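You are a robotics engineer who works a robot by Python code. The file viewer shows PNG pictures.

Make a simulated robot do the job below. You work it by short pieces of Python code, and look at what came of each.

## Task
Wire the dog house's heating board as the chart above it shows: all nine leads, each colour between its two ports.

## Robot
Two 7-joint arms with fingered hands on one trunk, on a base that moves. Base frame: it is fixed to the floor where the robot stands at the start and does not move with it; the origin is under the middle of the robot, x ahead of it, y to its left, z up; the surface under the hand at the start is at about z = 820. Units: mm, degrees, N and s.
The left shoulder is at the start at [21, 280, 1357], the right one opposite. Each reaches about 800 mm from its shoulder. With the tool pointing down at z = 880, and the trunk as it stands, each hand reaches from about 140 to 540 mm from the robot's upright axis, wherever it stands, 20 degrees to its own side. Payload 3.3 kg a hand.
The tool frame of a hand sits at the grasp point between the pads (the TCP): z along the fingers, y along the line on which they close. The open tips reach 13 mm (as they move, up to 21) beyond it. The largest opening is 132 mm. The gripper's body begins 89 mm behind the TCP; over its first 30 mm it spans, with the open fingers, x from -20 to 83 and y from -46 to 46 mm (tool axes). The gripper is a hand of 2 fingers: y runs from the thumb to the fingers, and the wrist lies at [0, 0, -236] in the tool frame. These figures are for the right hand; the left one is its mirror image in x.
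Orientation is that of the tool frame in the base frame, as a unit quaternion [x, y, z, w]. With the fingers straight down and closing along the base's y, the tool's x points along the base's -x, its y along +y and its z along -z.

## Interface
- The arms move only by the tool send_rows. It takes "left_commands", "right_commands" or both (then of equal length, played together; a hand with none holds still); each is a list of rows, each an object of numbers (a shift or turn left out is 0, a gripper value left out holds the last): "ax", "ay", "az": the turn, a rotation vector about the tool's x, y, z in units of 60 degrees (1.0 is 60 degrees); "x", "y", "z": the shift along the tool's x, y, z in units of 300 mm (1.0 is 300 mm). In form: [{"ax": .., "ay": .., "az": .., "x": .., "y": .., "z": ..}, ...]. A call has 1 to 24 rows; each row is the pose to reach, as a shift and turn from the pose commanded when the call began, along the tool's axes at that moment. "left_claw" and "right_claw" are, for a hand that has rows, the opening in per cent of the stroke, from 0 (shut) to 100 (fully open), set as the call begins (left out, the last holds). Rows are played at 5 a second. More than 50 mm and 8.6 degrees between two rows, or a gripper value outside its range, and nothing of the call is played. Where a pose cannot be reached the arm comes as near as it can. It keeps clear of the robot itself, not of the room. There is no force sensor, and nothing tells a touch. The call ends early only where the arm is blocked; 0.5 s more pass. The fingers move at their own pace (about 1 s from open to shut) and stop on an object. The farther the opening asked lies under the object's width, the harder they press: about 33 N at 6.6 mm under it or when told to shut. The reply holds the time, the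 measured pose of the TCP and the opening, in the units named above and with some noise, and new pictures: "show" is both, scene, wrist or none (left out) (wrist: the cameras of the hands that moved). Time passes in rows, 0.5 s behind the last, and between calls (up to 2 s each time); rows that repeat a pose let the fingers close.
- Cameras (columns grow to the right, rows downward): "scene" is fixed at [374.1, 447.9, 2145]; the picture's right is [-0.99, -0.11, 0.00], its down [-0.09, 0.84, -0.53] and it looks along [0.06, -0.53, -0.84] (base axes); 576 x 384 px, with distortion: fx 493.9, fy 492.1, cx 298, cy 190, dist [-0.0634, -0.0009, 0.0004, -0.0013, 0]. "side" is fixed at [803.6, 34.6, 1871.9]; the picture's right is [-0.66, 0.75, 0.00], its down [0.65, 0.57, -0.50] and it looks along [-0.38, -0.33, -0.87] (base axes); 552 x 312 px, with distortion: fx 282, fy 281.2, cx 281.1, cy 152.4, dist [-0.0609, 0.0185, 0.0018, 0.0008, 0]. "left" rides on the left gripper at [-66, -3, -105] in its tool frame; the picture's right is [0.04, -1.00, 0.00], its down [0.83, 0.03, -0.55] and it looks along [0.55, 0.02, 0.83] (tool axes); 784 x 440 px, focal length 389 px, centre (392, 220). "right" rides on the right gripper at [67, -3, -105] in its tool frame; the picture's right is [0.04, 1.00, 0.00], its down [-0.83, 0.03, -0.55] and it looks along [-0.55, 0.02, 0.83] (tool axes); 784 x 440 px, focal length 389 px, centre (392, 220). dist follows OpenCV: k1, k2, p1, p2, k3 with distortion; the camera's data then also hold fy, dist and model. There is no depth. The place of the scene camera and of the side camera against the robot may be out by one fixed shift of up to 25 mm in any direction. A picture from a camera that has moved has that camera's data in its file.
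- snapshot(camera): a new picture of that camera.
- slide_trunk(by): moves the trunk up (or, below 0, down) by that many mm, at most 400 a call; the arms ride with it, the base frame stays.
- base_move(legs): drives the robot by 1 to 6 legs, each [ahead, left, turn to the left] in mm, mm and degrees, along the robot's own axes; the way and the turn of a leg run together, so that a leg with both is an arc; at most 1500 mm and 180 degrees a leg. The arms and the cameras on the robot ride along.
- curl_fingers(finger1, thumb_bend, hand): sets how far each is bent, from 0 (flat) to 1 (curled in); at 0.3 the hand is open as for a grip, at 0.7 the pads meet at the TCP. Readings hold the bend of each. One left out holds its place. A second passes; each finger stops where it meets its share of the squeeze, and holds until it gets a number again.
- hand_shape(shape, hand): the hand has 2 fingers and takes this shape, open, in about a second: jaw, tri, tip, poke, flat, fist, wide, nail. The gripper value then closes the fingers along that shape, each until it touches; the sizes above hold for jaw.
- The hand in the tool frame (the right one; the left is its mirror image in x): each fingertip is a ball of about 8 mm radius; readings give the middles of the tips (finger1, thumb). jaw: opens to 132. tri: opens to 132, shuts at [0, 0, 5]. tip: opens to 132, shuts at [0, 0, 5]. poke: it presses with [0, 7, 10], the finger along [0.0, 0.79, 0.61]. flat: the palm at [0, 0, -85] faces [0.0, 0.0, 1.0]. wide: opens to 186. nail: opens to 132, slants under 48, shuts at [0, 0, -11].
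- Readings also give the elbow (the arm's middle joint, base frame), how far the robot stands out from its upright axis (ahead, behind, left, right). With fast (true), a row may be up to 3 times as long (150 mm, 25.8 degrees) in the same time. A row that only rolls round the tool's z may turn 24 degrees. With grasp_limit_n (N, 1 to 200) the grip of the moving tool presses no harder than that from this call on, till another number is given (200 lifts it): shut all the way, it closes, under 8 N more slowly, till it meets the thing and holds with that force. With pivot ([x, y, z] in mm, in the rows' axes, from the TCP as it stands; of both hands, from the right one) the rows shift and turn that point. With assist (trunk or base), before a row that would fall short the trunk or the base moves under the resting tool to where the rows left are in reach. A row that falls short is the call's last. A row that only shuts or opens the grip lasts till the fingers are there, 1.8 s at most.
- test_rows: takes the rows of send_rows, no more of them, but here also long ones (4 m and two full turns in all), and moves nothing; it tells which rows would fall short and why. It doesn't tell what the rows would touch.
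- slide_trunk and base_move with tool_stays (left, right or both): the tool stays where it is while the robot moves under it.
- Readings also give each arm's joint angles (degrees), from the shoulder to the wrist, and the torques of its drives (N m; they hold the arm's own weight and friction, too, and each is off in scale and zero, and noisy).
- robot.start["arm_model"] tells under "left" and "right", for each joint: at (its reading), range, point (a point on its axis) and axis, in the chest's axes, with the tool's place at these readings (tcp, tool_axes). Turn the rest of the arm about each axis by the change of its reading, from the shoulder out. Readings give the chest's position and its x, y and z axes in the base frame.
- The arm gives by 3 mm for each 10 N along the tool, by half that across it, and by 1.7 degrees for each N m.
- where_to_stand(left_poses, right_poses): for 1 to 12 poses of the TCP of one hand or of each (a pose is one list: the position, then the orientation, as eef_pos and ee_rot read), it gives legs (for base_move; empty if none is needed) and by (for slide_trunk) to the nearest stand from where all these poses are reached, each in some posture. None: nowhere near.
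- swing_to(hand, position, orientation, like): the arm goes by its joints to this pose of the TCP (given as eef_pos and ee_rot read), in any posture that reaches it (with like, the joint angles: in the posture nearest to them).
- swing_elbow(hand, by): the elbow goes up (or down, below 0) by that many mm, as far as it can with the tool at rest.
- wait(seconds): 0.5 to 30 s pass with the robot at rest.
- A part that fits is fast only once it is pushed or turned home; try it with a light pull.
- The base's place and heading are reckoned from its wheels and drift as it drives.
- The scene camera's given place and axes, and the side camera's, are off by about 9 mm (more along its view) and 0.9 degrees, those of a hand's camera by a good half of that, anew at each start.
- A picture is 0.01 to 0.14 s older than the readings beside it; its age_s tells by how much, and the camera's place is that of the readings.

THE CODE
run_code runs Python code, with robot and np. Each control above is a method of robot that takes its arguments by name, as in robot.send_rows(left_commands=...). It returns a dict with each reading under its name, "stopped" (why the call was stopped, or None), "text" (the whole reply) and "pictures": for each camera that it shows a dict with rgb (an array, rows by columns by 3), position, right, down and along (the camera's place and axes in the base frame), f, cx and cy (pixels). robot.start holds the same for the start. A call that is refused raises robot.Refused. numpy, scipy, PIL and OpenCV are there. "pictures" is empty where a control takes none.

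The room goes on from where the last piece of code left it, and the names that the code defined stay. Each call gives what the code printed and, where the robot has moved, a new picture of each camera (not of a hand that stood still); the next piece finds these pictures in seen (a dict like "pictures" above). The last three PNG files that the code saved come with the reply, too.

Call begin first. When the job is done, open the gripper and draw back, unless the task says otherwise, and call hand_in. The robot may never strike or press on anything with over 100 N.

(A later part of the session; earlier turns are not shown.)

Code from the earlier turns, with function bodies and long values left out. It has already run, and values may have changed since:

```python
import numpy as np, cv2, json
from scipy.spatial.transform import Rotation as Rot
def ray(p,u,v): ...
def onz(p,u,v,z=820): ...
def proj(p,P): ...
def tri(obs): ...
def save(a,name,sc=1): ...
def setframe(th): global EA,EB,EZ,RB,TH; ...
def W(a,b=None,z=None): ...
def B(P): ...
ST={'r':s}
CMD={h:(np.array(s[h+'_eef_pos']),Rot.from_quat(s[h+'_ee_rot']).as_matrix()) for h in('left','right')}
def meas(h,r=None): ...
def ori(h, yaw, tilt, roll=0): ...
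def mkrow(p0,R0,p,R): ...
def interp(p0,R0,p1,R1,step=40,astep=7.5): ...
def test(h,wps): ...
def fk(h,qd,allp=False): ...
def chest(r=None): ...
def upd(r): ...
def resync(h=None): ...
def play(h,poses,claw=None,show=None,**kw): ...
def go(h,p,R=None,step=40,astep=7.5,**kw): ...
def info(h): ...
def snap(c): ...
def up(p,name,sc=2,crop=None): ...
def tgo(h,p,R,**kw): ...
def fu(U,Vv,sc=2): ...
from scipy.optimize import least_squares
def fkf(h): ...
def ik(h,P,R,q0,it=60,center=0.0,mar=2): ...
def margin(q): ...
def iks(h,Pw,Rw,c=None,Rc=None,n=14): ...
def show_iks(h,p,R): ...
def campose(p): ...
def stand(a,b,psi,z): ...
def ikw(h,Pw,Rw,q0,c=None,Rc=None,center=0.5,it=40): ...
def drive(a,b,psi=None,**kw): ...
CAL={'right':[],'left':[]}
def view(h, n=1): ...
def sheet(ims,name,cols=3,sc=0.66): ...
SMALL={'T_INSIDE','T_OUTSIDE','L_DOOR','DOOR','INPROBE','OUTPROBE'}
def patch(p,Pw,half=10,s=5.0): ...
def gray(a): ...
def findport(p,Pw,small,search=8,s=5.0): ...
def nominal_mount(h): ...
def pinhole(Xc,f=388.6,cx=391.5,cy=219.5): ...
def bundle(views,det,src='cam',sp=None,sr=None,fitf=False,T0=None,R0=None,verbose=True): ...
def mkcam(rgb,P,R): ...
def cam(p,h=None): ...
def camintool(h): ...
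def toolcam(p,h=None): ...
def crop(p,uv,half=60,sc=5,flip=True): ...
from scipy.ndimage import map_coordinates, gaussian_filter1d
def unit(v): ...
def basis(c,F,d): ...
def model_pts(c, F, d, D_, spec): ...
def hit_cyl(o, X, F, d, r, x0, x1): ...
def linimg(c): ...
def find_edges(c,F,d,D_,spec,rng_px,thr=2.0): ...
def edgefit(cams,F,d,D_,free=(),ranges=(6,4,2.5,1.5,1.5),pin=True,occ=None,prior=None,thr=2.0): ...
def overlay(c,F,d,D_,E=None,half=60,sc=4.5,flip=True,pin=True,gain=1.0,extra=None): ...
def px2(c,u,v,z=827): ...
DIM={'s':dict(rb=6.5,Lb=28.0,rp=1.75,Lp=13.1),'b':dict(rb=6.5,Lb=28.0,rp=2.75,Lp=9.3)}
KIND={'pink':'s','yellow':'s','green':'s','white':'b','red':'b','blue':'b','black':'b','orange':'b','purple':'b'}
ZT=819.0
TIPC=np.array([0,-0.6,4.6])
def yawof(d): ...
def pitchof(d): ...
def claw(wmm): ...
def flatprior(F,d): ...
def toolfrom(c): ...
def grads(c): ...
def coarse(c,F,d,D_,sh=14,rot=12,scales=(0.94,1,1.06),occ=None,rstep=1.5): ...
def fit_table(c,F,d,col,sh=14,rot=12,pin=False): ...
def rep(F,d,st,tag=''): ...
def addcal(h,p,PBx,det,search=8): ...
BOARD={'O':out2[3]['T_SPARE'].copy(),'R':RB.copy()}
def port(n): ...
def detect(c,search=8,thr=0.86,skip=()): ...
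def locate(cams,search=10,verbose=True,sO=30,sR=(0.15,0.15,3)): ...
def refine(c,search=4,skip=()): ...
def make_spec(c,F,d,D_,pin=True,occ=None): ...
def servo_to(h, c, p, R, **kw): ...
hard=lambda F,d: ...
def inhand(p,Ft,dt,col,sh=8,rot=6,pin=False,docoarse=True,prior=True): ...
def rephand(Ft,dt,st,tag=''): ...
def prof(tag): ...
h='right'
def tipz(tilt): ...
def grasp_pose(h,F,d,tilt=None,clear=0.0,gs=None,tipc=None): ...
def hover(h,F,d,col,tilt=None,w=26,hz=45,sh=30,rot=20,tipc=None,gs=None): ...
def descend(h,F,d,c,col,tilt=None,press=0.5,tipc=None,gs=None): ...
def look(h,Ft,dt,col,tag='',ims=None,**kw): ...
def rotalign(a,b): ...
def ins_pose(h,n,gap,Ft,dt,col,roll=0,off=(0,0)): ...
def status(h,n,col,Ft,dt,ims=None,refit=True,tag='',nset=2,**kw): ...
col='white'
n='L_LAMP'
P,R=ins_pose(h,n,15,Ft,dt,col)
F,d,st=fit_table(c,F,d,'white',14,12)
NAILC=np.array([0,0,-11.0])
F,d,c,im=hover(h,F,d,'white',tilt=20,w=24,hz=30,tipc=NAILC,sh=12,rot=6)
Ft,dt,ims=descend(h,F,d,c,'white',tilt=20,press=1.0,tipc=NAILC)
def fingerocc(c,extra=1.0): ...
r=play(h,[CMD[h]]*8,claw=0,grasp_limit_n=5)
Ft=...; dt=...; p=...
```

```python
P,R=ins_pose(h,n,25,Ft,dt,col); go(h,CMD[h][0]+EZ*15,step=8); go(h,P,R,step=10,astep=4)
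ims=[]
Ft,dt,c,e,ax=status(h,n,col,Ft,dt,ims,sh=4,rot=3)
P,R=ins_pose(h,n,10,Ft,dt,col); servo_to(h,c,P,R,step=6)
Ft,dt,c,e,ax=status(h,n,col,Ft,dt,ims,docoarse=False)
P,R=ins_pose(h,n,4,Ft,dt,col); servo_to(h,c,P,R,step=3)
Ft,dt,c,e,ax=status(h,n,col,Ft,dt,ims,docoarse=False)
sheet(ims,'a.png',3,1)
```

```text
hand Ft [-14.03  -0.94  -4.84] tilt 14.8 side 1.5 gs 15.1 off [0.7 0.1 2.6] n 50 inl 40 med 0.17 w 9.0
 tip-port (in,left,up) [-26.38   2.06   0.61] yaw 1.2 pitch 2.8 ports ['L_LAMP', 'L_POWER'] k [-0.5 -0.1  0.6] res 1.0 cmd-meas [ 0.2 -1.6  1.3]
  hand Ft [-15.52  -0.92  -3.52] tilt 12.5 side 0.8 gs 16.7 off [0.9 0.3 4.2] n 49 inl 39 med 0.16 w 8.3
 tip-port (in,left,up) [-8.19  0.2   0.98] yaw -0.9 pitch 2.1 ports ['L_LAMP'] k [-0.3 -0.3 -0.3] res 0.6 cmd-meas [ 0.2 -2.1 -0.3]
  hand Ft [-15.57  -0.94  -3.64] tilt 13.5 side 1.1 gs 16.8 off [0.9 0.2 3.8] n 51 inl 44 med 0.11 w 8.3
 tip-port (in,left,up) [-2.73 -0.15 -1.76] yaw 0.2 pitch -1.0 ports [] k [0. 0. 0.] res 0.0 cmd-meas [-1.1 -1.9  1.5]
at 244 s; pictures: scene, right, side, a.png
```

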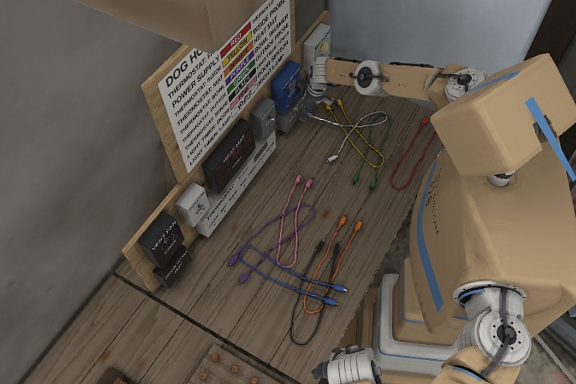

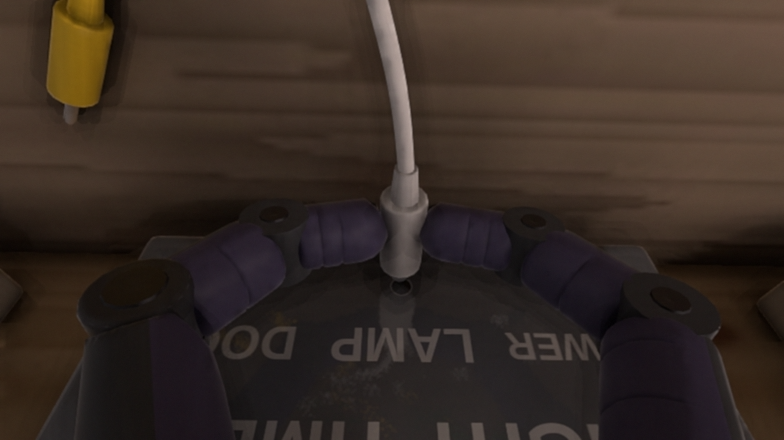

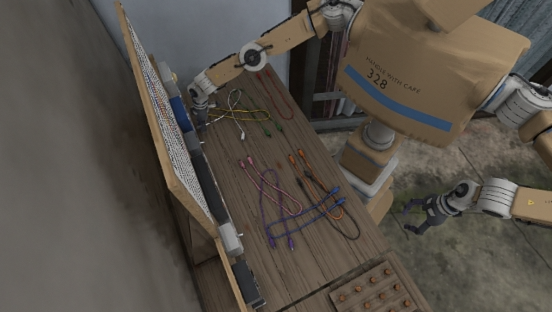

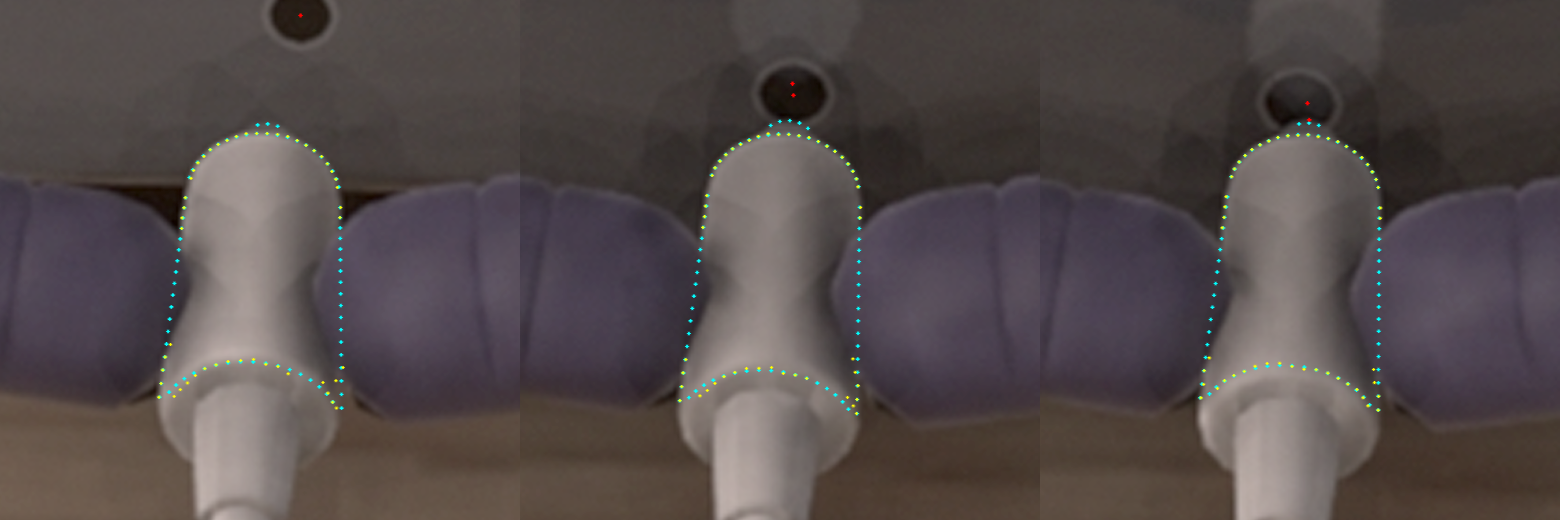

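```python
def plugmask(c,F,d,D_,grow=0.8):
    m=np.zeros((440,784),np.uint8); n_,m_,_,_=basis(c,F,d); ph=np.linspace(0,2*np.pi,32); ring=np.cos(ph)[:,None]*n_+np.sin(ph)[:,None]*m_
    for r_,x0,x1 in((D_['rb']+grow,-28-grow,grow*0.5),(D_['rp']+grow*0.6,0,D_['Lp']-D_['rp']*0.4)):
        pts=np.vstack([proj(c,F+d*x+r_*ring) for x in(x0,x1)]); cv2.fillConvexPoly(m,cv2.convexHull(np.round(pts).astype(np.int32)),255)
    return m
def findport_m(p,Pw,small,mask,search=2.5,s=5.0):
    r0=2.1 if small else 3.1; R=r0+1.1; half=int(np.ceil(search+R+1))
    g=gray(patch(p,Pw,half,s)); pm=dict(p); pm['rgb']=mask; w=(patch(pm,Pw,half,s)<60).astype(np.float32)
    n=int(R*s)+1; yy,xx=np.mgrid[-n:n+1,-n:n+1]/s; rr=np.hypot(xx,yy)
    m=((rr<=R-0.3)&(rr>r0-0.9)).astype(np.float32); t=(1/(1+np.exp(-(rr-r0)/0.25))).astype(np.float32)*m
    g=(g-g.mean())*w; cc=lambda a,b: cv2.matchTemplate(a,b,cv2.TM_CCORR)
    N=cc(w,m)+1e-6; St=cc(w,t); Stt=cc(w,t*t); Sg=cc(g,m); Sgg=cc(g*g,m); Sgt=cc(g,t)
    sc=(Sgt-St*Sg/N)/np.sqrt(np.maximum(Stt-St**2/N,1e-6)*(np.maximum(Sgg-Sg**2/N,0)+N)); sc[N<0.35*m.sum()]=0
    i,j=np.unravel_index(sc.argmax(),sc.shape)
    if not(0<i<sc.shape[0]-1 and 0<j<sc.shape[1]-1) or sc[i-1:i+2,j-1:j+2].min()==0: return None
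    di=0.5*(sc[i-1,j]-sc[i+1,j])/(sc[i-1,j]-2*sc[i,j]+sc[i+1,j]); dj=0.5*(sc[i,j-1]-sc[i,j+1])/(sc[i,j-1]-2*sc[i,j]+sc[i,j+1])
    X=Pw+EB*(half-(j+dj+n)/s)+EZ*(half-(i+di+n)/s)
    return proj(p,X)[0],float(sc[i,j]),X
def refine(c,search=4,target=None,mask=None):
    D=detect(c,search,skip=(target,)); P,Rc=campose(c); sc=None
    if target:
        dd=findport_m(c,port(target),target in SMALL,mask,3.0)
        if dd: sc=round(dd[1],2)
        if dd and dd[1]>0.68: D[target]=dd[0]
    def res(k):
        r=[k[:3]/0.6,k[3:]/0.07]
        if D:
            Xc=(np.array([port(n) for n in D])-P-k[:3])@(Rot.from_rotvec(k[3:],degrees=True).as_matrix()@Rc); r.append((pinhole(Xc)-np.array(list(D.values()))).ravel()/0.15)
        return np.concatenate(r)
    o=least_squares(res,np.zeros(6),loss='soft_l1',f_scale=3); k=o.x
    c2=dict(c); c2.update(mkcam(c['rgb'],P+k[:3],Rot.from_rotvec(k[3:],degrees=True).as_matrix()@Rc)); c2['D']=D; c2['k']=k; c2['res']=float(np.abs(o.fun).max()); c2['sc']=sc
    return c2
LOG=[]
def status(h,n,col,Ft,dt,ims=None,refit=True,tag='',nset=2,**kw):
    p=view(h,nset); D_=DIM[KIND[col]]; kw.setdefault('docoarse',False); LOG.append(p)
    if refit: Ft,dt,st=inhand(p,Ft,dt,col,**kw); rephand(Ft,dt,st,'  hand')
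    c=refine(cam(p),target=n,mask=plugmask(toolcam(p),Ft,dt,D_))
    pt,Rt=toolfrom(c); F=pt+Rt@Ft; d=Rt@dt
    e=BOARD['R'].T@(F+d*D_['Lp']-port(n)); ax=BOARD['R'].T@d
    print(tag,'TIP (in,left,up)',e.round(2),'yaw %.1f pitch %.1f'%(np.degrees(ax[1]),np.degrees(ax[2])),list(c['D']),c['sc'],'k',c['k'][:3].round(1),'res %.1f'%c['res'],'cmd-meas',(BOARD['R'].T@(CMD[h][0]-pt)).round(1))
    if ims is not None:
        ex=[proj(c,port(n))[0],proj(c,F+d*(D_['Lp']-e[0]))[0]]
        ims.append(overlay(c,F,d,D_,st['E'][0] if refit else None,70,3.715,gain=1.4,extra=ex)[:520,:520])
    return Ft,dt,c,e,ax
def nudge(h,v,step=2,**kw): return go(h,CMD[h][0]+BOARD['R']@np.array(v,float),step=step,**kw)
ims=[]
Ft,dt,c,e,ax=status(h,n,col,Ft,dt,ims)
nudge(h,[0,-e[1],-e[2]])
Ft,dt,c,e,ax=status(h,n,col,Ft,dt,ims)
sheet(ims,'a.png',3,1)
```

```text
hand Ft [-15.48  -0.94  -3.74] tilt 13.5 side 1.1 gs 16.7 off [0.9 0.2 3.7] n 51 inl 43 med 0.11 w 8.3
 TIP (in,left,up) [-2.67 -1.05 -1.47] yaw 0.2 pitch -1.0 ['L_LAMP'] 0.78 k [-0.1 -0.6  0.2] res 1.0 cmd-meas [-1.2 -1.   1.2]
  hand Ft [-15.73  -0.92  -3.57] tilt 13.1 side 1.1 gs 16.9 off [0.9 0.2 3.9] n 51 inl 46 med 0.11 w 8.3
 TIP (in,left,up) [-2.72 -0.14 -0.29] yaw 0.1 pitch -0.6 ['L_LAMP'] 0.86 k [-0.2 -0.7  0. ] res 1.2 cmd-meas [-0.9 -0.9  1.5]
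at 246 s; pictures: scene, side, a.png
```

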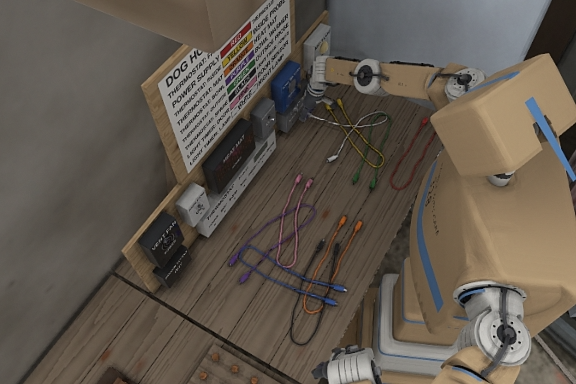

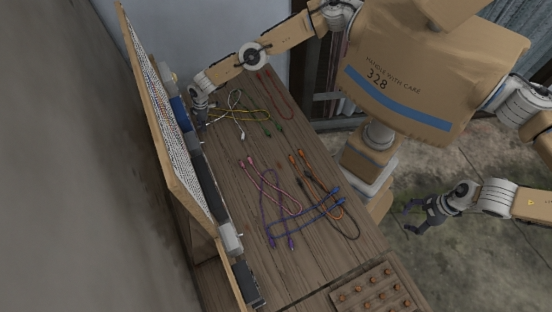

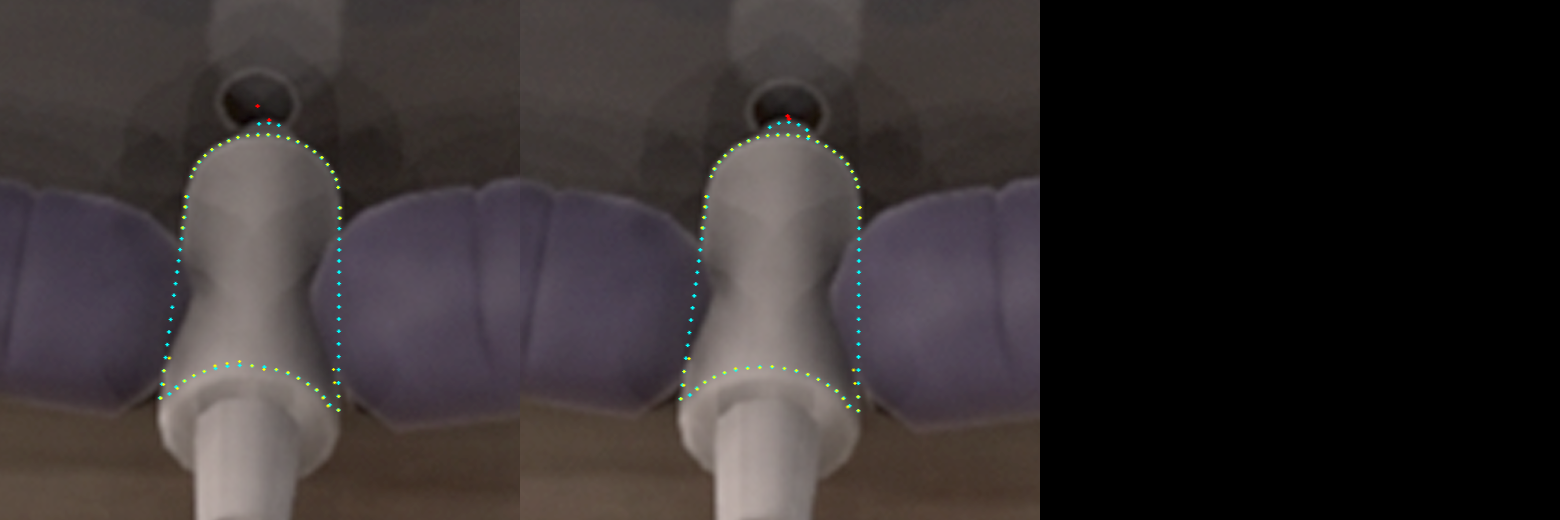

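```python
def rimfit(p,Pw,r0,mask=None,free=False,rngs=(1.6,0.8,0.5)):
    im=gray(p['rgb']); ctr=np.zeros(2); ph=np.linspace(0,2*np.pi,48,endpoint=False); u=np.stack([np.cos(ph),np.sin(ph)],1); ey,ez=BOARD['R'][:,1],BOARD['R'][:,2]; r=r0
    for rg in rngs:
        rs=np.arange(-rg-0.4,rg+0.41,0.05)+r; Q=ctr+u[:,None]*rs[None,:,None]; X=Pw+Q[...,:1]*ey+Q[...,1:]*ez; uv=proj(p,X.reshape(-1,3))
        prof=map_coordinates(im,[uv[:,1],uv[:,0]],order=3,mode='nearest').reshape(48,-1); prof=(np.roll(prof,1,0)+2*prof+np.roll(prof,-1,0))/4
        ok=np.ones(prof.shape,bool) if mask is None else (map_coordinates(mask,[uv[:,1],uv[:,0]],order=0,mode='nearest').reshape(48,-1)==0)
        g=gaussian_filter1d(prof,2.5,axis=1,order=1)*20; pts=[];ws=[]
        for i in range(48):
            j=8+g[i,8:-8].argmax()
            if j in(8,g.shape[1]-9) or not ok[i,max(0,j-6):j+7].all() or g[i,j]<4: continue
            pts.append(ctr+u[i]*rs[j]); ws.append(min(1,g[i,j]/20))
        if len(pts)<12: return None
        pts=np.array(pts); ws=np.array(ws)
        o=least_squares(lambda x:np.r_[(np.linalg.norm(pts-x[:2],axis=1)-x[2])*ws,(x[2]-r0)*(0.01 if free else 30)],np.r_[ctr,r],loss='cauchy',f_scale=0.12); ctr=o.x[:2]; r=o.x[2]
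    X=Pw+ctr[0]*ey+ctr[1]*ez; rr=np.abs(np.linalg.norm(pts-ctr,axis=1)-r)
    return proj(p,X)[0],int((rr<0.15).sum()),X,r
for i in (1,2,8,11,13,14):
    c_=cam(CAL['right'][i]); D=detect(c_); o=''
    for nn,uv in D.items():
        X0=findport(c_,port(nn),nn in SMALL)[2]; rf=rimfit(c_,X0+W(0,0.5,-0.5),2.1 if nn in SMALL else 3.1,free=True)
        if rf: o+=' %s r%.2f n%d %s'%(nn,rf[3],rf[1],B(rf[2]-X0)[1:].round(2))
    print(o)
c_=cam(LOG[-1]); m=plugmask(toolcam(LOG[-1]),Ft,dt,DIM['b']); a=findport_m(c_,port(n),False,m); b=rimfit(c_,a[2],3.05,m); print(a[0],b)
```

```text
T_INSIDE r2.08 n46 [-0.  0.] T_OUTSIDE r2.07 n46 [0.01 0.02] T_SPARE r3.10 n48 [ 0.01 -0.01]
 T_FAN r3.07 n48 [-0.01  0.01] T_INSIDE r2.07 n48 [ 0.02 -0.  ] T_OUTSIDE r2.13 n46 [0.01 0.01] T_SPARE r3.09 n48 [ 0.02 -0.02]
 L_LAMP r2.82 n38 [-0.01 -0.01] L_POWER r2.85 n48 [-0.01 -0.01] MAT r2.89 n42 [0.02 0.03] OUTPROBE r1.99 n48 [0.01 0.  ] T_BOWL r3.05 n45 [-0.02  0.02] T_FAN r3.07 n44 [-0.01  0.01] T_INSIDE r2.06 n48 [-0.01 -0.  ] T_OUTSIDE r2.04 n41 [0.   0.02] T_SPARE r3.04 n42 [0.03 0.04]
 L_LAMP r2.98 n48 [-0.01  0.  ] L_POWER r2.97 n48 [-0.01  0.02] T_OUTSIDE r2.10 n48 [-0.01 -0.03]
 BOWL r2.92 n44 [-0.01  0.  ] INPROBE r1.86 n29 [-0.04 -0.17] L_POWER r2.78 n39 [-0.   -0.06] MAT r2.71 n46 [-0.02 -0.04] OUTPROBE r1.85 n44 [0.01 0.05] T_BOWL r2.94 n48 [-0.02  0.  ] T_FAN r2.95 n47 [ 0.   -0.01] T_INSIDE r1.93 n35 [ 0.05 -0.01] T_MAT r2.87 n38 [0.01 0.01] T_OUTSIDE r1.93 n40 [-0.08  0.04] T_POWER r2.89 n46 [-0.    0.02] T_SPARE r3.00 n48 [-0. -0.]
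 T_BOWL r3.08 n48 [-0.02  0.02] T_FAN r3.09 n48 [ 0.02 -0.03] T_INSIDE r2.11 n48 [-0.   -0.02] T_OUTSIDE r2.09 n44 [-0.02  0.  ]
[398.74333086 282.84975207] (array([398.68508146, 283.69262934]), 29, array([ 514.93021127, -722.79011586,  864.50319628]), np.float64(3.0507391707864016))
at 246 s; pictures: none, as the robot has not moved
```

```python
def rport(n): return (2.08 if n in SMALL else 3.08)-(0 if n.startswith('T_') or n in('INPROBE','LAMP','DOOR') else 0.08)
def refine(c,search=4,target=None,mask=None):
    D=detect(c,search,skip=(target,)); P,Rc=campose(c); sc=None
    if target:
        dd=findport_m(c,port(target),target in SMALL,mask,3.0); X0=dd[2] if dd and dd[1]>0.6 else port(target)
        rf=rimfit(c,X0,rport(target),mask)
        sc=(round(dd[1],2) if dd else None,rf[1] if rf else None)
        if rf and rf[1]>=16: D[target]=rf[0]
    def res(k):
        r=[k[:3]/0.6,k[3:]/0.07]
        if D:
            Xc=(np.array([port(n) for n in D])-P-k[:3])@(Rot.from_rotvec(k[3:],degrees=True).as_matrix()@Rc); r.append((pinhole(Xc)-np.array(list(D.values()))).ravel()/0.15)
        return np.concatenate(r)
    o=least_squares(res,np.zeros(6),loss='soft_l1',f_scale=3); k=o.x
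    c2=dict(c); c2.update(mkcam(c['rgb'],P+k[:3],Rot.from_rotvec(k[3:],degrees=True).as_matrix()@Rc)); c2['D']=D; c2['k']=k; c2['res']=float(np.abs(o.fun).max()); c2['sc']=sc
    return c2
ims=[]
Ft,dt,c,e,ax=status(h,n,col,Ft,dt,ims)
nudge(h,[2,-e[1],-e[2]])
Ft,dt,c,e,ax=status(h,n,col,Ft,dt,ims)
for k in range(3):
    nudge(h,[2.5,0,0],step=1)
    Ft,dt,c,e,ax=status(h,n,col,Ft,dt,ims); print('   ',ST['r']['right_joint torques'])
sheet(ims,'a.png',3,1)
```

```text
hand Ft [-15.69  -0.93  -3.63] tilt 13.1 side 1.1 gs 16.9 off [0.9 0.2 3.9] n 51 inl 46 med 0.10 w 8.3
 TIP (in,left,up) [-2.99 -0.08 -0.53] yaw 0.1 pitch -0.6 ['L_LAMP'] (0.85, 22) k [-0.4 -0.6 -0.2] res 1.0 cmd-meas [-0.7 -1.   1.8]
  hand Ft [-15.58  -0.9   -3.81] tilt 12.9 side 1.2 gs 16.7 off [0.9 0.2 3.8] n 52 inl 48 med 0.15 w 8.2
code42:14: RuntimeWarning: invalid value encountered in sqrt
  sc=(Sgt-St*Sg/N)/np.sqrt(np.maximum(Stt-St**2/N,1e-6)*(np.maximum(Sgg-Sg**2/N,0)+N)); sc[N<0.35*m.sum()]=0
 TIP (in,left,up) [-1.12 -0.59  1.67] yaw 0.3 pitch -0.4 [] (None, None) k [0. 0. 0.] res 0.0 cmd-meas [-0.7 -0.3  0.3]
  hand Ft [-17.16  -1.29  -2.07] tilt 11.7 side 0.5 gs 18.8 off [1.2 0.3 6. ] n 37 inl 23 med 0.16 w 8.2
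 TIP (in,left,up) [ 1.97  0.29 -0.77] yaw -0.5 pitch 0.7 [] (None, None) k [0. 0. 0.] res 0.0 cmd-meas [ 0.6 -1.7  1.5]
    [13.12, 4.6, 1.12, -5.06, 0.58, -0.3, -0.01]
  hand Ft [-22.54  -0.76   3.94] tilt 10.2 side 0.9 gs 25.0 off [ 2.1  0.5 11.4] n 35 inl 20 med 0.45 w 7.8
 TIP (in,left,up) [12.06  0.53 -4.94] yaw -0.0 pitch 2.3 [] (0.28, None) k [0. 0. 0.] res 0.0 cmd-meas [-0.4 -1.5  1.3]
    [12.79, 4.89, 0.57, -4.39, 0.43, -0.24, -0.02]
  hand Ft [-14.96  -0.96  -4.87] tilt 20.7 side -15.5 gs 15.2 off [-1.2  5.2  1. ] n 19 inl 12 med 0.26 w 0.1
 TIP (in,left,up) [ 4.1  -0.96  2.43] yaw -16.1 pitch -7.9 [] (None, None) k [0. 0. 0.] res 0.0 cmd-meas [ 0.3 -2.6 -0.8]
    [12.29, 5.0, 0.57, -4.71, 0.24, -0.09, 0.0]
at 252 s; pictures: scene, right, side, a.png
```

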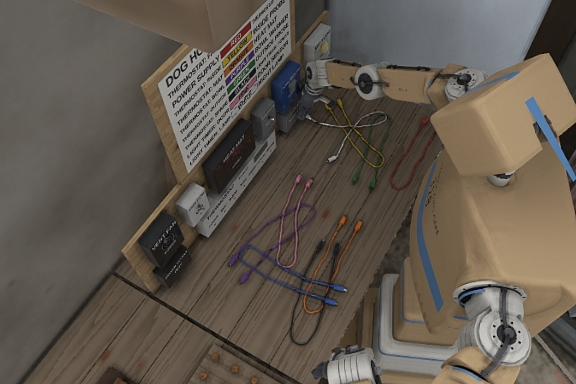

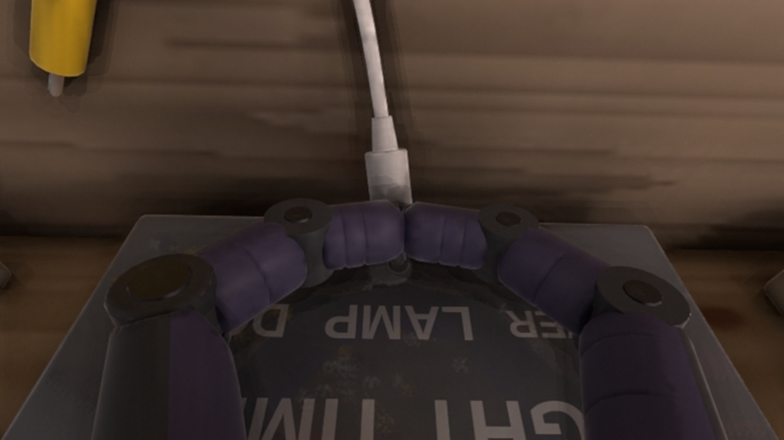

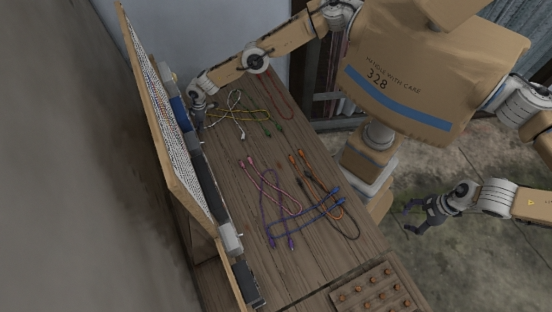

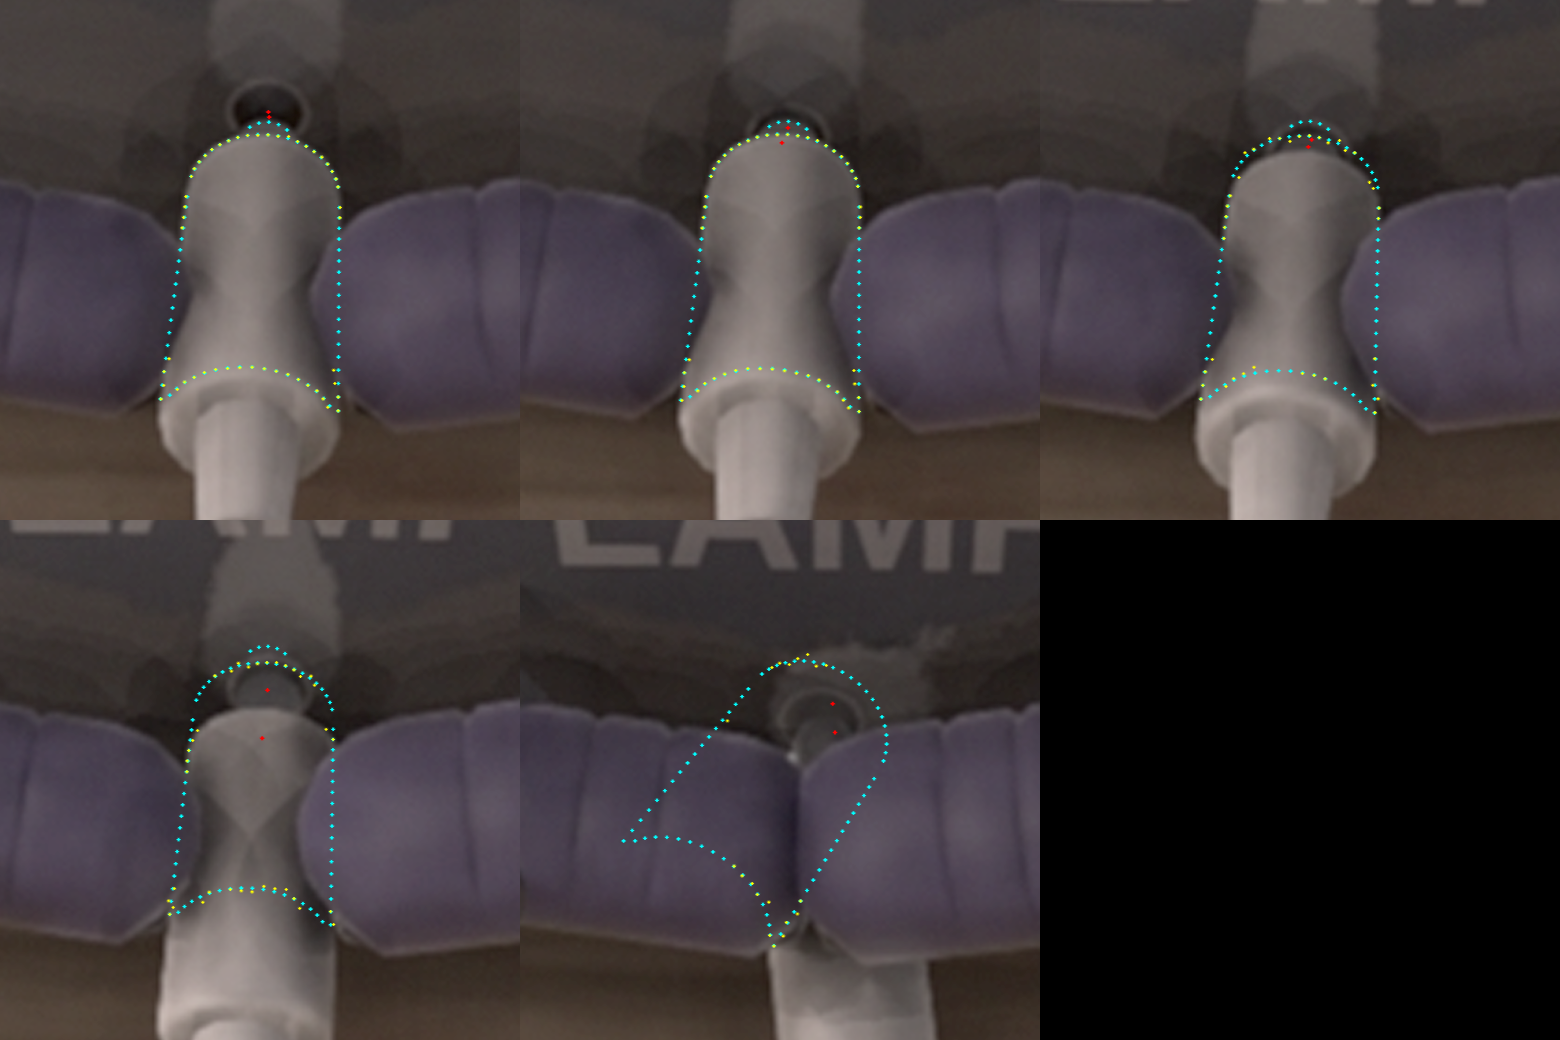

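```python
go(h,CMD[h][0]+W(-10,0,12),step=5)
go(h,W(660,-440,900),ori(h,-25,28),step=20,claw=claw(40))
c=cam(view(h,2)); save(crop(c,proj(c,port(n)-EA*20-EZ*15)[0],90,5),'a.png'); info(h)
```

```text
right abz [ 658.  -440.4  899.5] cmd [ 660. -440.  900.] w 40.6 q [58.0, 70.2, -94.4, 89.3, -40.6, -34.5, 58.8] elbow [ 420. -510. 1296.] t 256.1
at 256 s; pictures: scene, right, side, a.png
```

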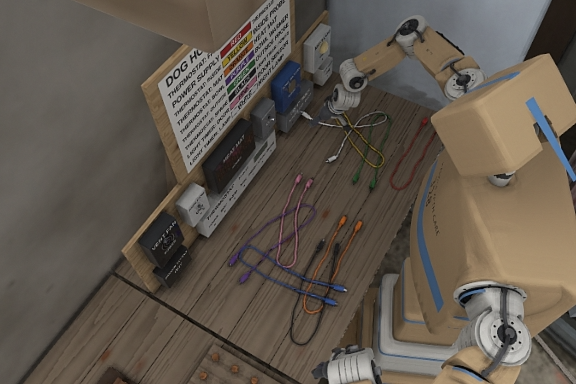

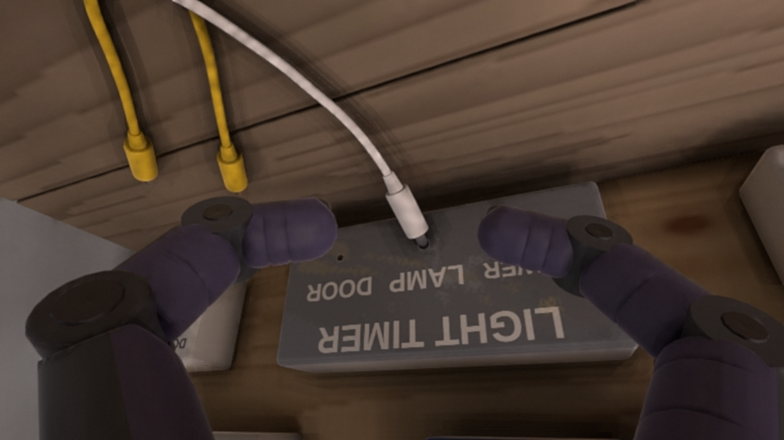

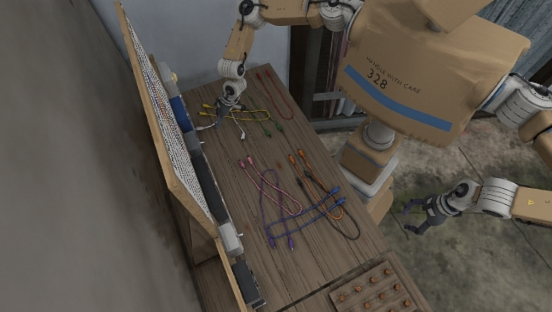

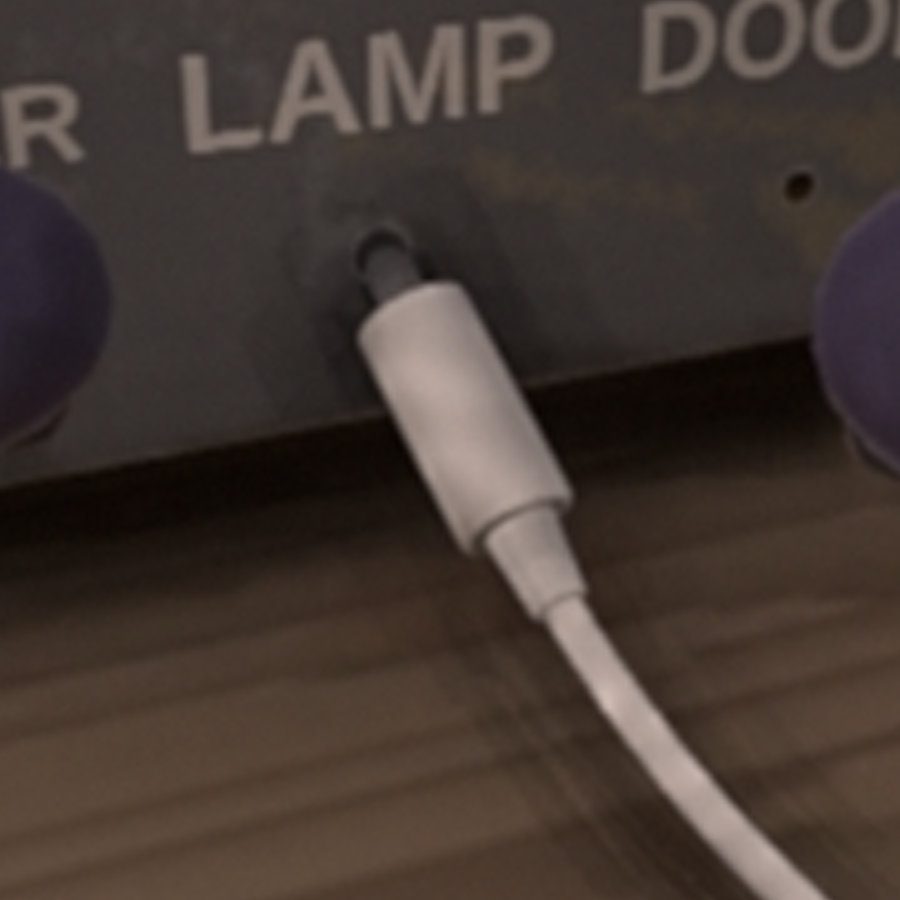

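```python
c1=refine(c)
upd(robot.hand_shape(shape='jaw',hand=h))
go(h,W(660,-480,890),ori(h,20,30),step=20,claw=claw(50),grasp_limit_n=200)
c2=refine(cam(view(h,2)))
save(crop(c2,proj(c2,port(n)-EA*20-EZ*15)[0],90,5),'a.png'); print(list(c1['D']),list(c2['D']))
def cpx(c,ctr,U,Vv,half=90,sc=5):
    uv=proj(c,ctr)[0]; n_=2*half*sc-1; return uv[0]-half+(n_-U)/sc, uv[1]-half+(n_-Vv)/sc
```

```text
['L_DOOR'] ['L_POWER', 'T_FAN']
at 259 s; pictures: scene, right, side, a.png
```

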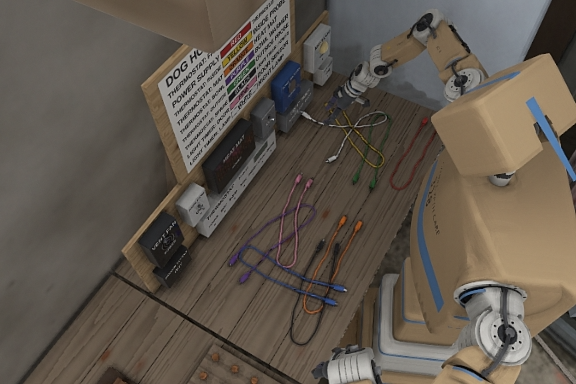

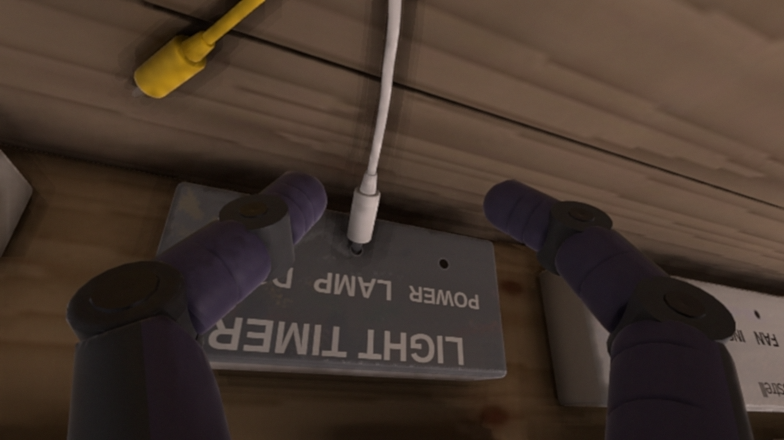

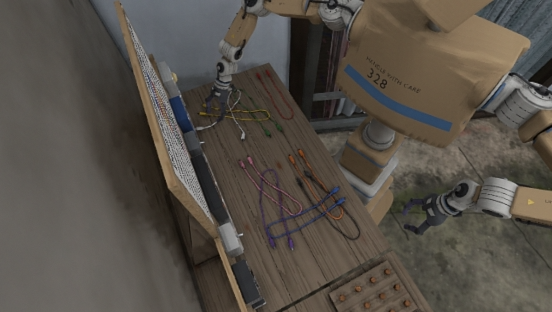

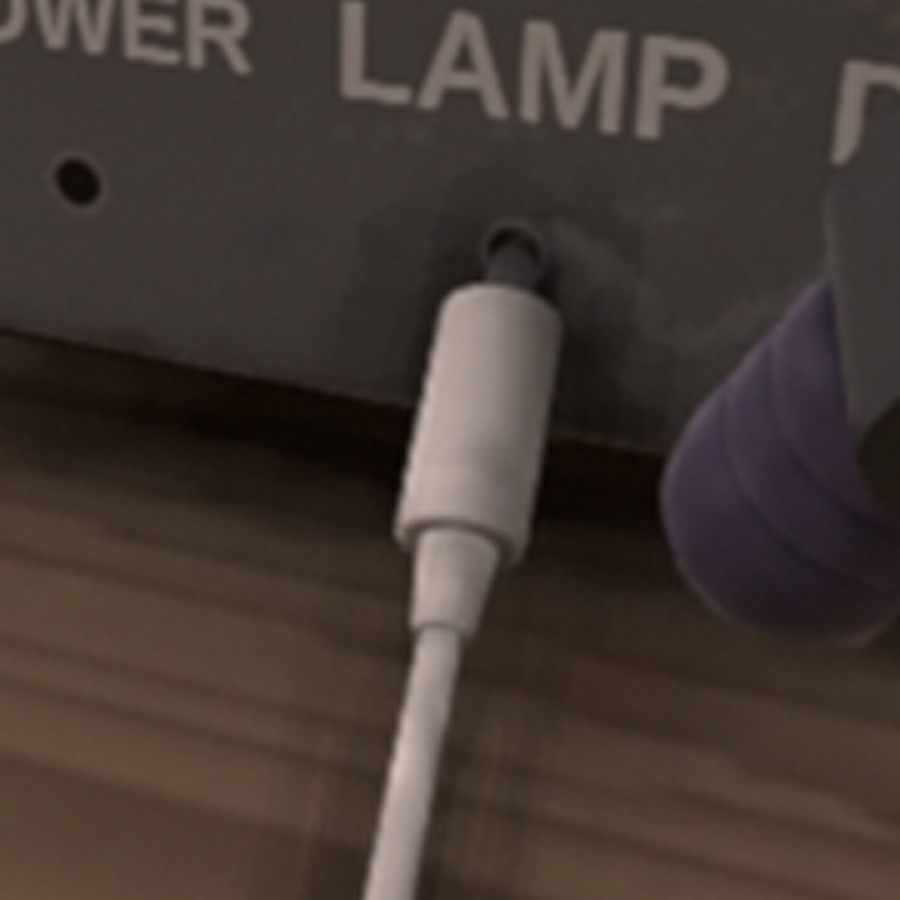

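```python
ctr=port(n)-EA*20-EZ*15
Fa,e1=tri([(c1,)+cpx(c1,ctr,411,315),(c2,)+cpx(c2,ctr,502,312)]); Fb,e2=tri([(c1,)+cpx(c1,ctr,520,530),(c2,)+cpx(c2,ctr,461,545)])
print(B(Fa),B(Fb),e1,e2,np.linalg.norm(Fa-Fb))
F,d,D_,st=edgefit([c1,c2],Fa,Fa-Fb,DIM['b'],ranges=(4,3,2,1.5,1.5),pin=False); rep(F,d,st); print('tip',B(F+d*9.3-port(n)).round(2))
F2,d2,D2,st2=edgefit([c1,c2],F,d,DIM['b'],ranges=(2,1.5,1.5),free=('rb','Lb'),pin=False); rep(F2,d2,st2); print(D2)
for cc in(c1,c2):
    a,b,_,s1=edgefit([cc],F,d,DIM['b'],ranges=(2,1.5,1.5),pin=False); rep(a,b,s1,'single')
sheet([overlay(cc,F,d,D_,e,60,5) for cc,e in zip((c1,c2),st['E'])],'a.png',2,1)
```

```text
[ 750.54215836 -465.5314326   859.39493181] [ 727.11232182 -469.64338609  843.36911588] [0.2, 0.2] [0.3, 0.3] 28.682611076302862
 F [ 749.1 -465.9  859.4] yaw 9.0 pitch 33.4 n 148 inl 119 med 0.19
tip [0.35 0.22 0.2 ]
 F [ 749.2 -465.9  859.1] yaw 9.3 pitch 32.5 n 148 inl 140 med 0.12
{'rb': np.float64(6.723189974723891), 'Lb': np.float64(28.197479425679596), 'rp': 2.75, 'Lp': 9.3}
single F [ 742.1 -463.7  862.4] yaw 6.9 pitch 28.6 n 74 inl 71 med 0.08
single F [ 744.  -467.4  861.3] yaw 9.9 pitch 30.6 n 74 inl 72 med 0.09
at 259 s; pictures: a.png
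```

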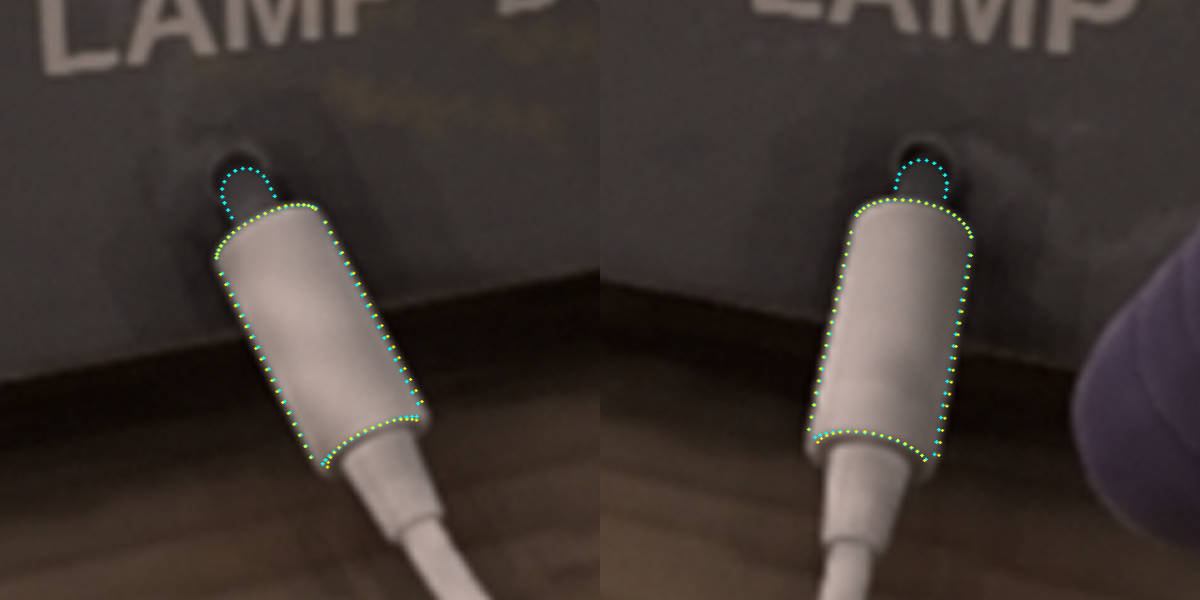

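```python
GAM=2.2
def linimg(c):
    if c.get('_gam')!=GAM or '_f' not in c:
        c['_f']=cv2.GaussianBlur(((c['rgb']/255.)**GAM).astype(np.float32),(0,0),0.6); c['_gam']=GAM
    return c['_f']
def find_edges(c,F,d,D_,spec,rng_px,thr=2.0):
    P,T=model_pts(c,F,d,D_,spec); uv=proj(c,P); t=proj(c,P+0.05*T)-uv; t/=np.linalg.norm(t,axis=1)[:,None]; nr=np.stack([-t[:,1],t[:,0]],1)
    ss=np.arange(-rng_px-2.5,rng_px+2.51,0.25); im=linimg(c); prof=0
    for off in(-1,0,1):
        Q=uv[:,None]+ss[None,:,None]*nr[:,None]+off*t[:,None]
        prof=prof+np.stack([map_coordinates(im[...,k],[Q[...,1],Q[...,0]],order=1,mode='nearest') for k in range(3)],-1)/3
    gl=np.linalg.norm(gaussian_filter1d(prof,2.0,axis=1,order=1),axis=2)
    g=np.linalg.norm(gaussian_filter1d(255*np.maximum(prof,0)**(1/GAM),2.0,axis=1,order=1),axis=2)*4
    gw=g*np.exp(-0.5*(ss/(rng_px*1.0))**2)[None]; out=[]
    for i in range(len(spec)):
        if not(2<uv[i,0]<781 and 2<uv[i,1]<437): continue
        pk=[j for j in range(8,len(ss)-8) if g[i,j]>=g[i,j-1] and g[i,j]>g[i,j+1]]
        if not pk: continue
        j=max(pk,key=lambda j:gw[i,j])
        if g[i,j]<thr: continue
        gj=g[i,j]; j=j-4+gl[i,j-4:j+5].argmax()
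        if not(gl[i,j]>=gl[i,j-1] and gl[i,j]>=gl[i,j+1]): continue
        dj=0.5*(gl[i,j-1]-gl[i,j+1])/(gl[i,j-1]-2*gl[i,j]+gl[i,j+1]-1e-12)
        out.append((spec[i],uv[i]+nr[i]*(ss[j]+dj*0.25),nr[i],min(1,gj/6)))
    return out
CR=[refine(cam(p)) for p in CAL['right'][:15]]
for GAM in (1.0,2.2):
    F2,d2,D2,st2=edgefit([c1,c2],F,d,DIM['b'],ranges=(2,1.5,1.5),free=('rb','Lb'),pin=False); print(GAM,'lean',round(D2['rb'],2),round(D2['Lb'],2),st2['med'])
    for nm_,F_,d_,ids,k in(('pink',W(633.3,-246.3,825.5),W(.082,-.996,0),(0,4,5,6,7,12),'s'),('white',W(659,-391.6,825.5),W(.562,.827,0),(0,10,12,7),'b')):
        a,b,D2,st2=edgefit([CR[i] for i in ids],F_,d_,DIM[k],free=('rb','Lb','rp','Lp'),ranges=(4,2.5,1.5,1.5)); print(GAM,nm_,B(a).round(2),round(pitchof(b),1),{x:round(float(y),2) for x,y in D2.items()},round(st2['med'],2))
```

```text
1.0 lean 6.72 28.2 0.11949142241972313
1.0 pink [ 633.21 -246.35  825.56] 1.0 {'rb': 6.53, 'Lb': 28.11, 'rp': 1.76, 'Lp': 13.05} 0.2
1.0 white [ 658.98 -391.89  825.66] 0.0 {'rb': 6.56, 'Lb': 27.83, 'rp': 2.72, 'Lp': 9.21} 0.15
2.2 lean 6.5 27.94 0.0895792461397391
2.2 pink [ 633.14 -246.24  825.67] 1.1 {'rb': 6.41, 'Lb': 27.93, 'rp': 1.63, 'Lp': 13.16} 0.18
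2.2 white [ 658.93 -391.93  825.78] 0.4 {'rb': 6.39, 'Lb': 27.65, 'rp': 2.45, 'Lp': 9.15} 0.15
at 259 s; pictures: none, as the robot has not moved
```

```python
GAM=2.2
DIM={'s':dict(rb=6.45,Lb=27.9,rp=1.68,Lp=13.15),'b':dict(rb=6.45,Lb=27.9,rp=2.6,Lp=9.25)}
F,d,D_,st=edgefit([c1,c2],F,d,DIM['b'],ranges=(2,1.5,1.5),pin=False); rep(F,d,st)
R=ori(h,yawof(d),52); Gp=F-d*17; P=Gp-R@TIPC
print(test(h,[(P-R[:,2]*30,R),(P,R)]).split('\n')[0])
go(h,P-R[:,2]*30,R,step=15,claw=claw(26)); info(h)
c3=refine(cam(view(h,2)))
servo_to(h,c3,P-R[:,2]*10,R,step=8)
c4=refine(cam(view(h,2)))
servo_to(h,c4,P,R,step=4)
c5=cam(view(h,2))
a,b,_,s1=edgefit([c5],F,d,DIM['b'],ranges=(4,3,2,1.5,1.5),pin=False,occ=fingerocc(c5)); rep(a,b,s1,'single')
pt,Rt=toolfrom(c5); Ft,dt=Rt.T@(a-pt),Rt.T@b; mid=c5['tips'].mean(0); print('gs',(Ft-mid)@dt,'off',(Ft-mid-dt*((Ft-mid)@dt)).round(1))
Fq,dq=Rt.T@(F-pt),Rt.T@d; print('by stereo: off',(Fq-mid-dq*((Fq-mid)@dq)).round(1),list(c3['D']),list(c4['D']))
save(overlay(c5,a,b,DIM['b'],s1['E'][0],90,4,gain=1.4),'a.png')
```

```text
F [ 749.1 -465.9  859.2] yaw 9.3 pitch 32.9 n 148 inl 145 med 0.09
every row is in reach
right abz [ 707.9 -471.4  871.2] cmd [ 708.  -472.1  871.2] w 24.6 q [32.4, 67.2, -100.3, 64.4, 27.4, -9.5, 13.7] elbow [ 382. -521. 1246.] t 260.7
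single F [ 748.1 -465.9  859. ] yaw 9.0 pitch 33.1 n 74 inl 65 med 0.09
gs 15.979244849508216 off [ 0.  -1.2  0. ]
by stereo: off [ 0.1 -1.5  0.3] ['T_SPARE'] []
at 264 s; pictures: scene, right, side, a.png
```

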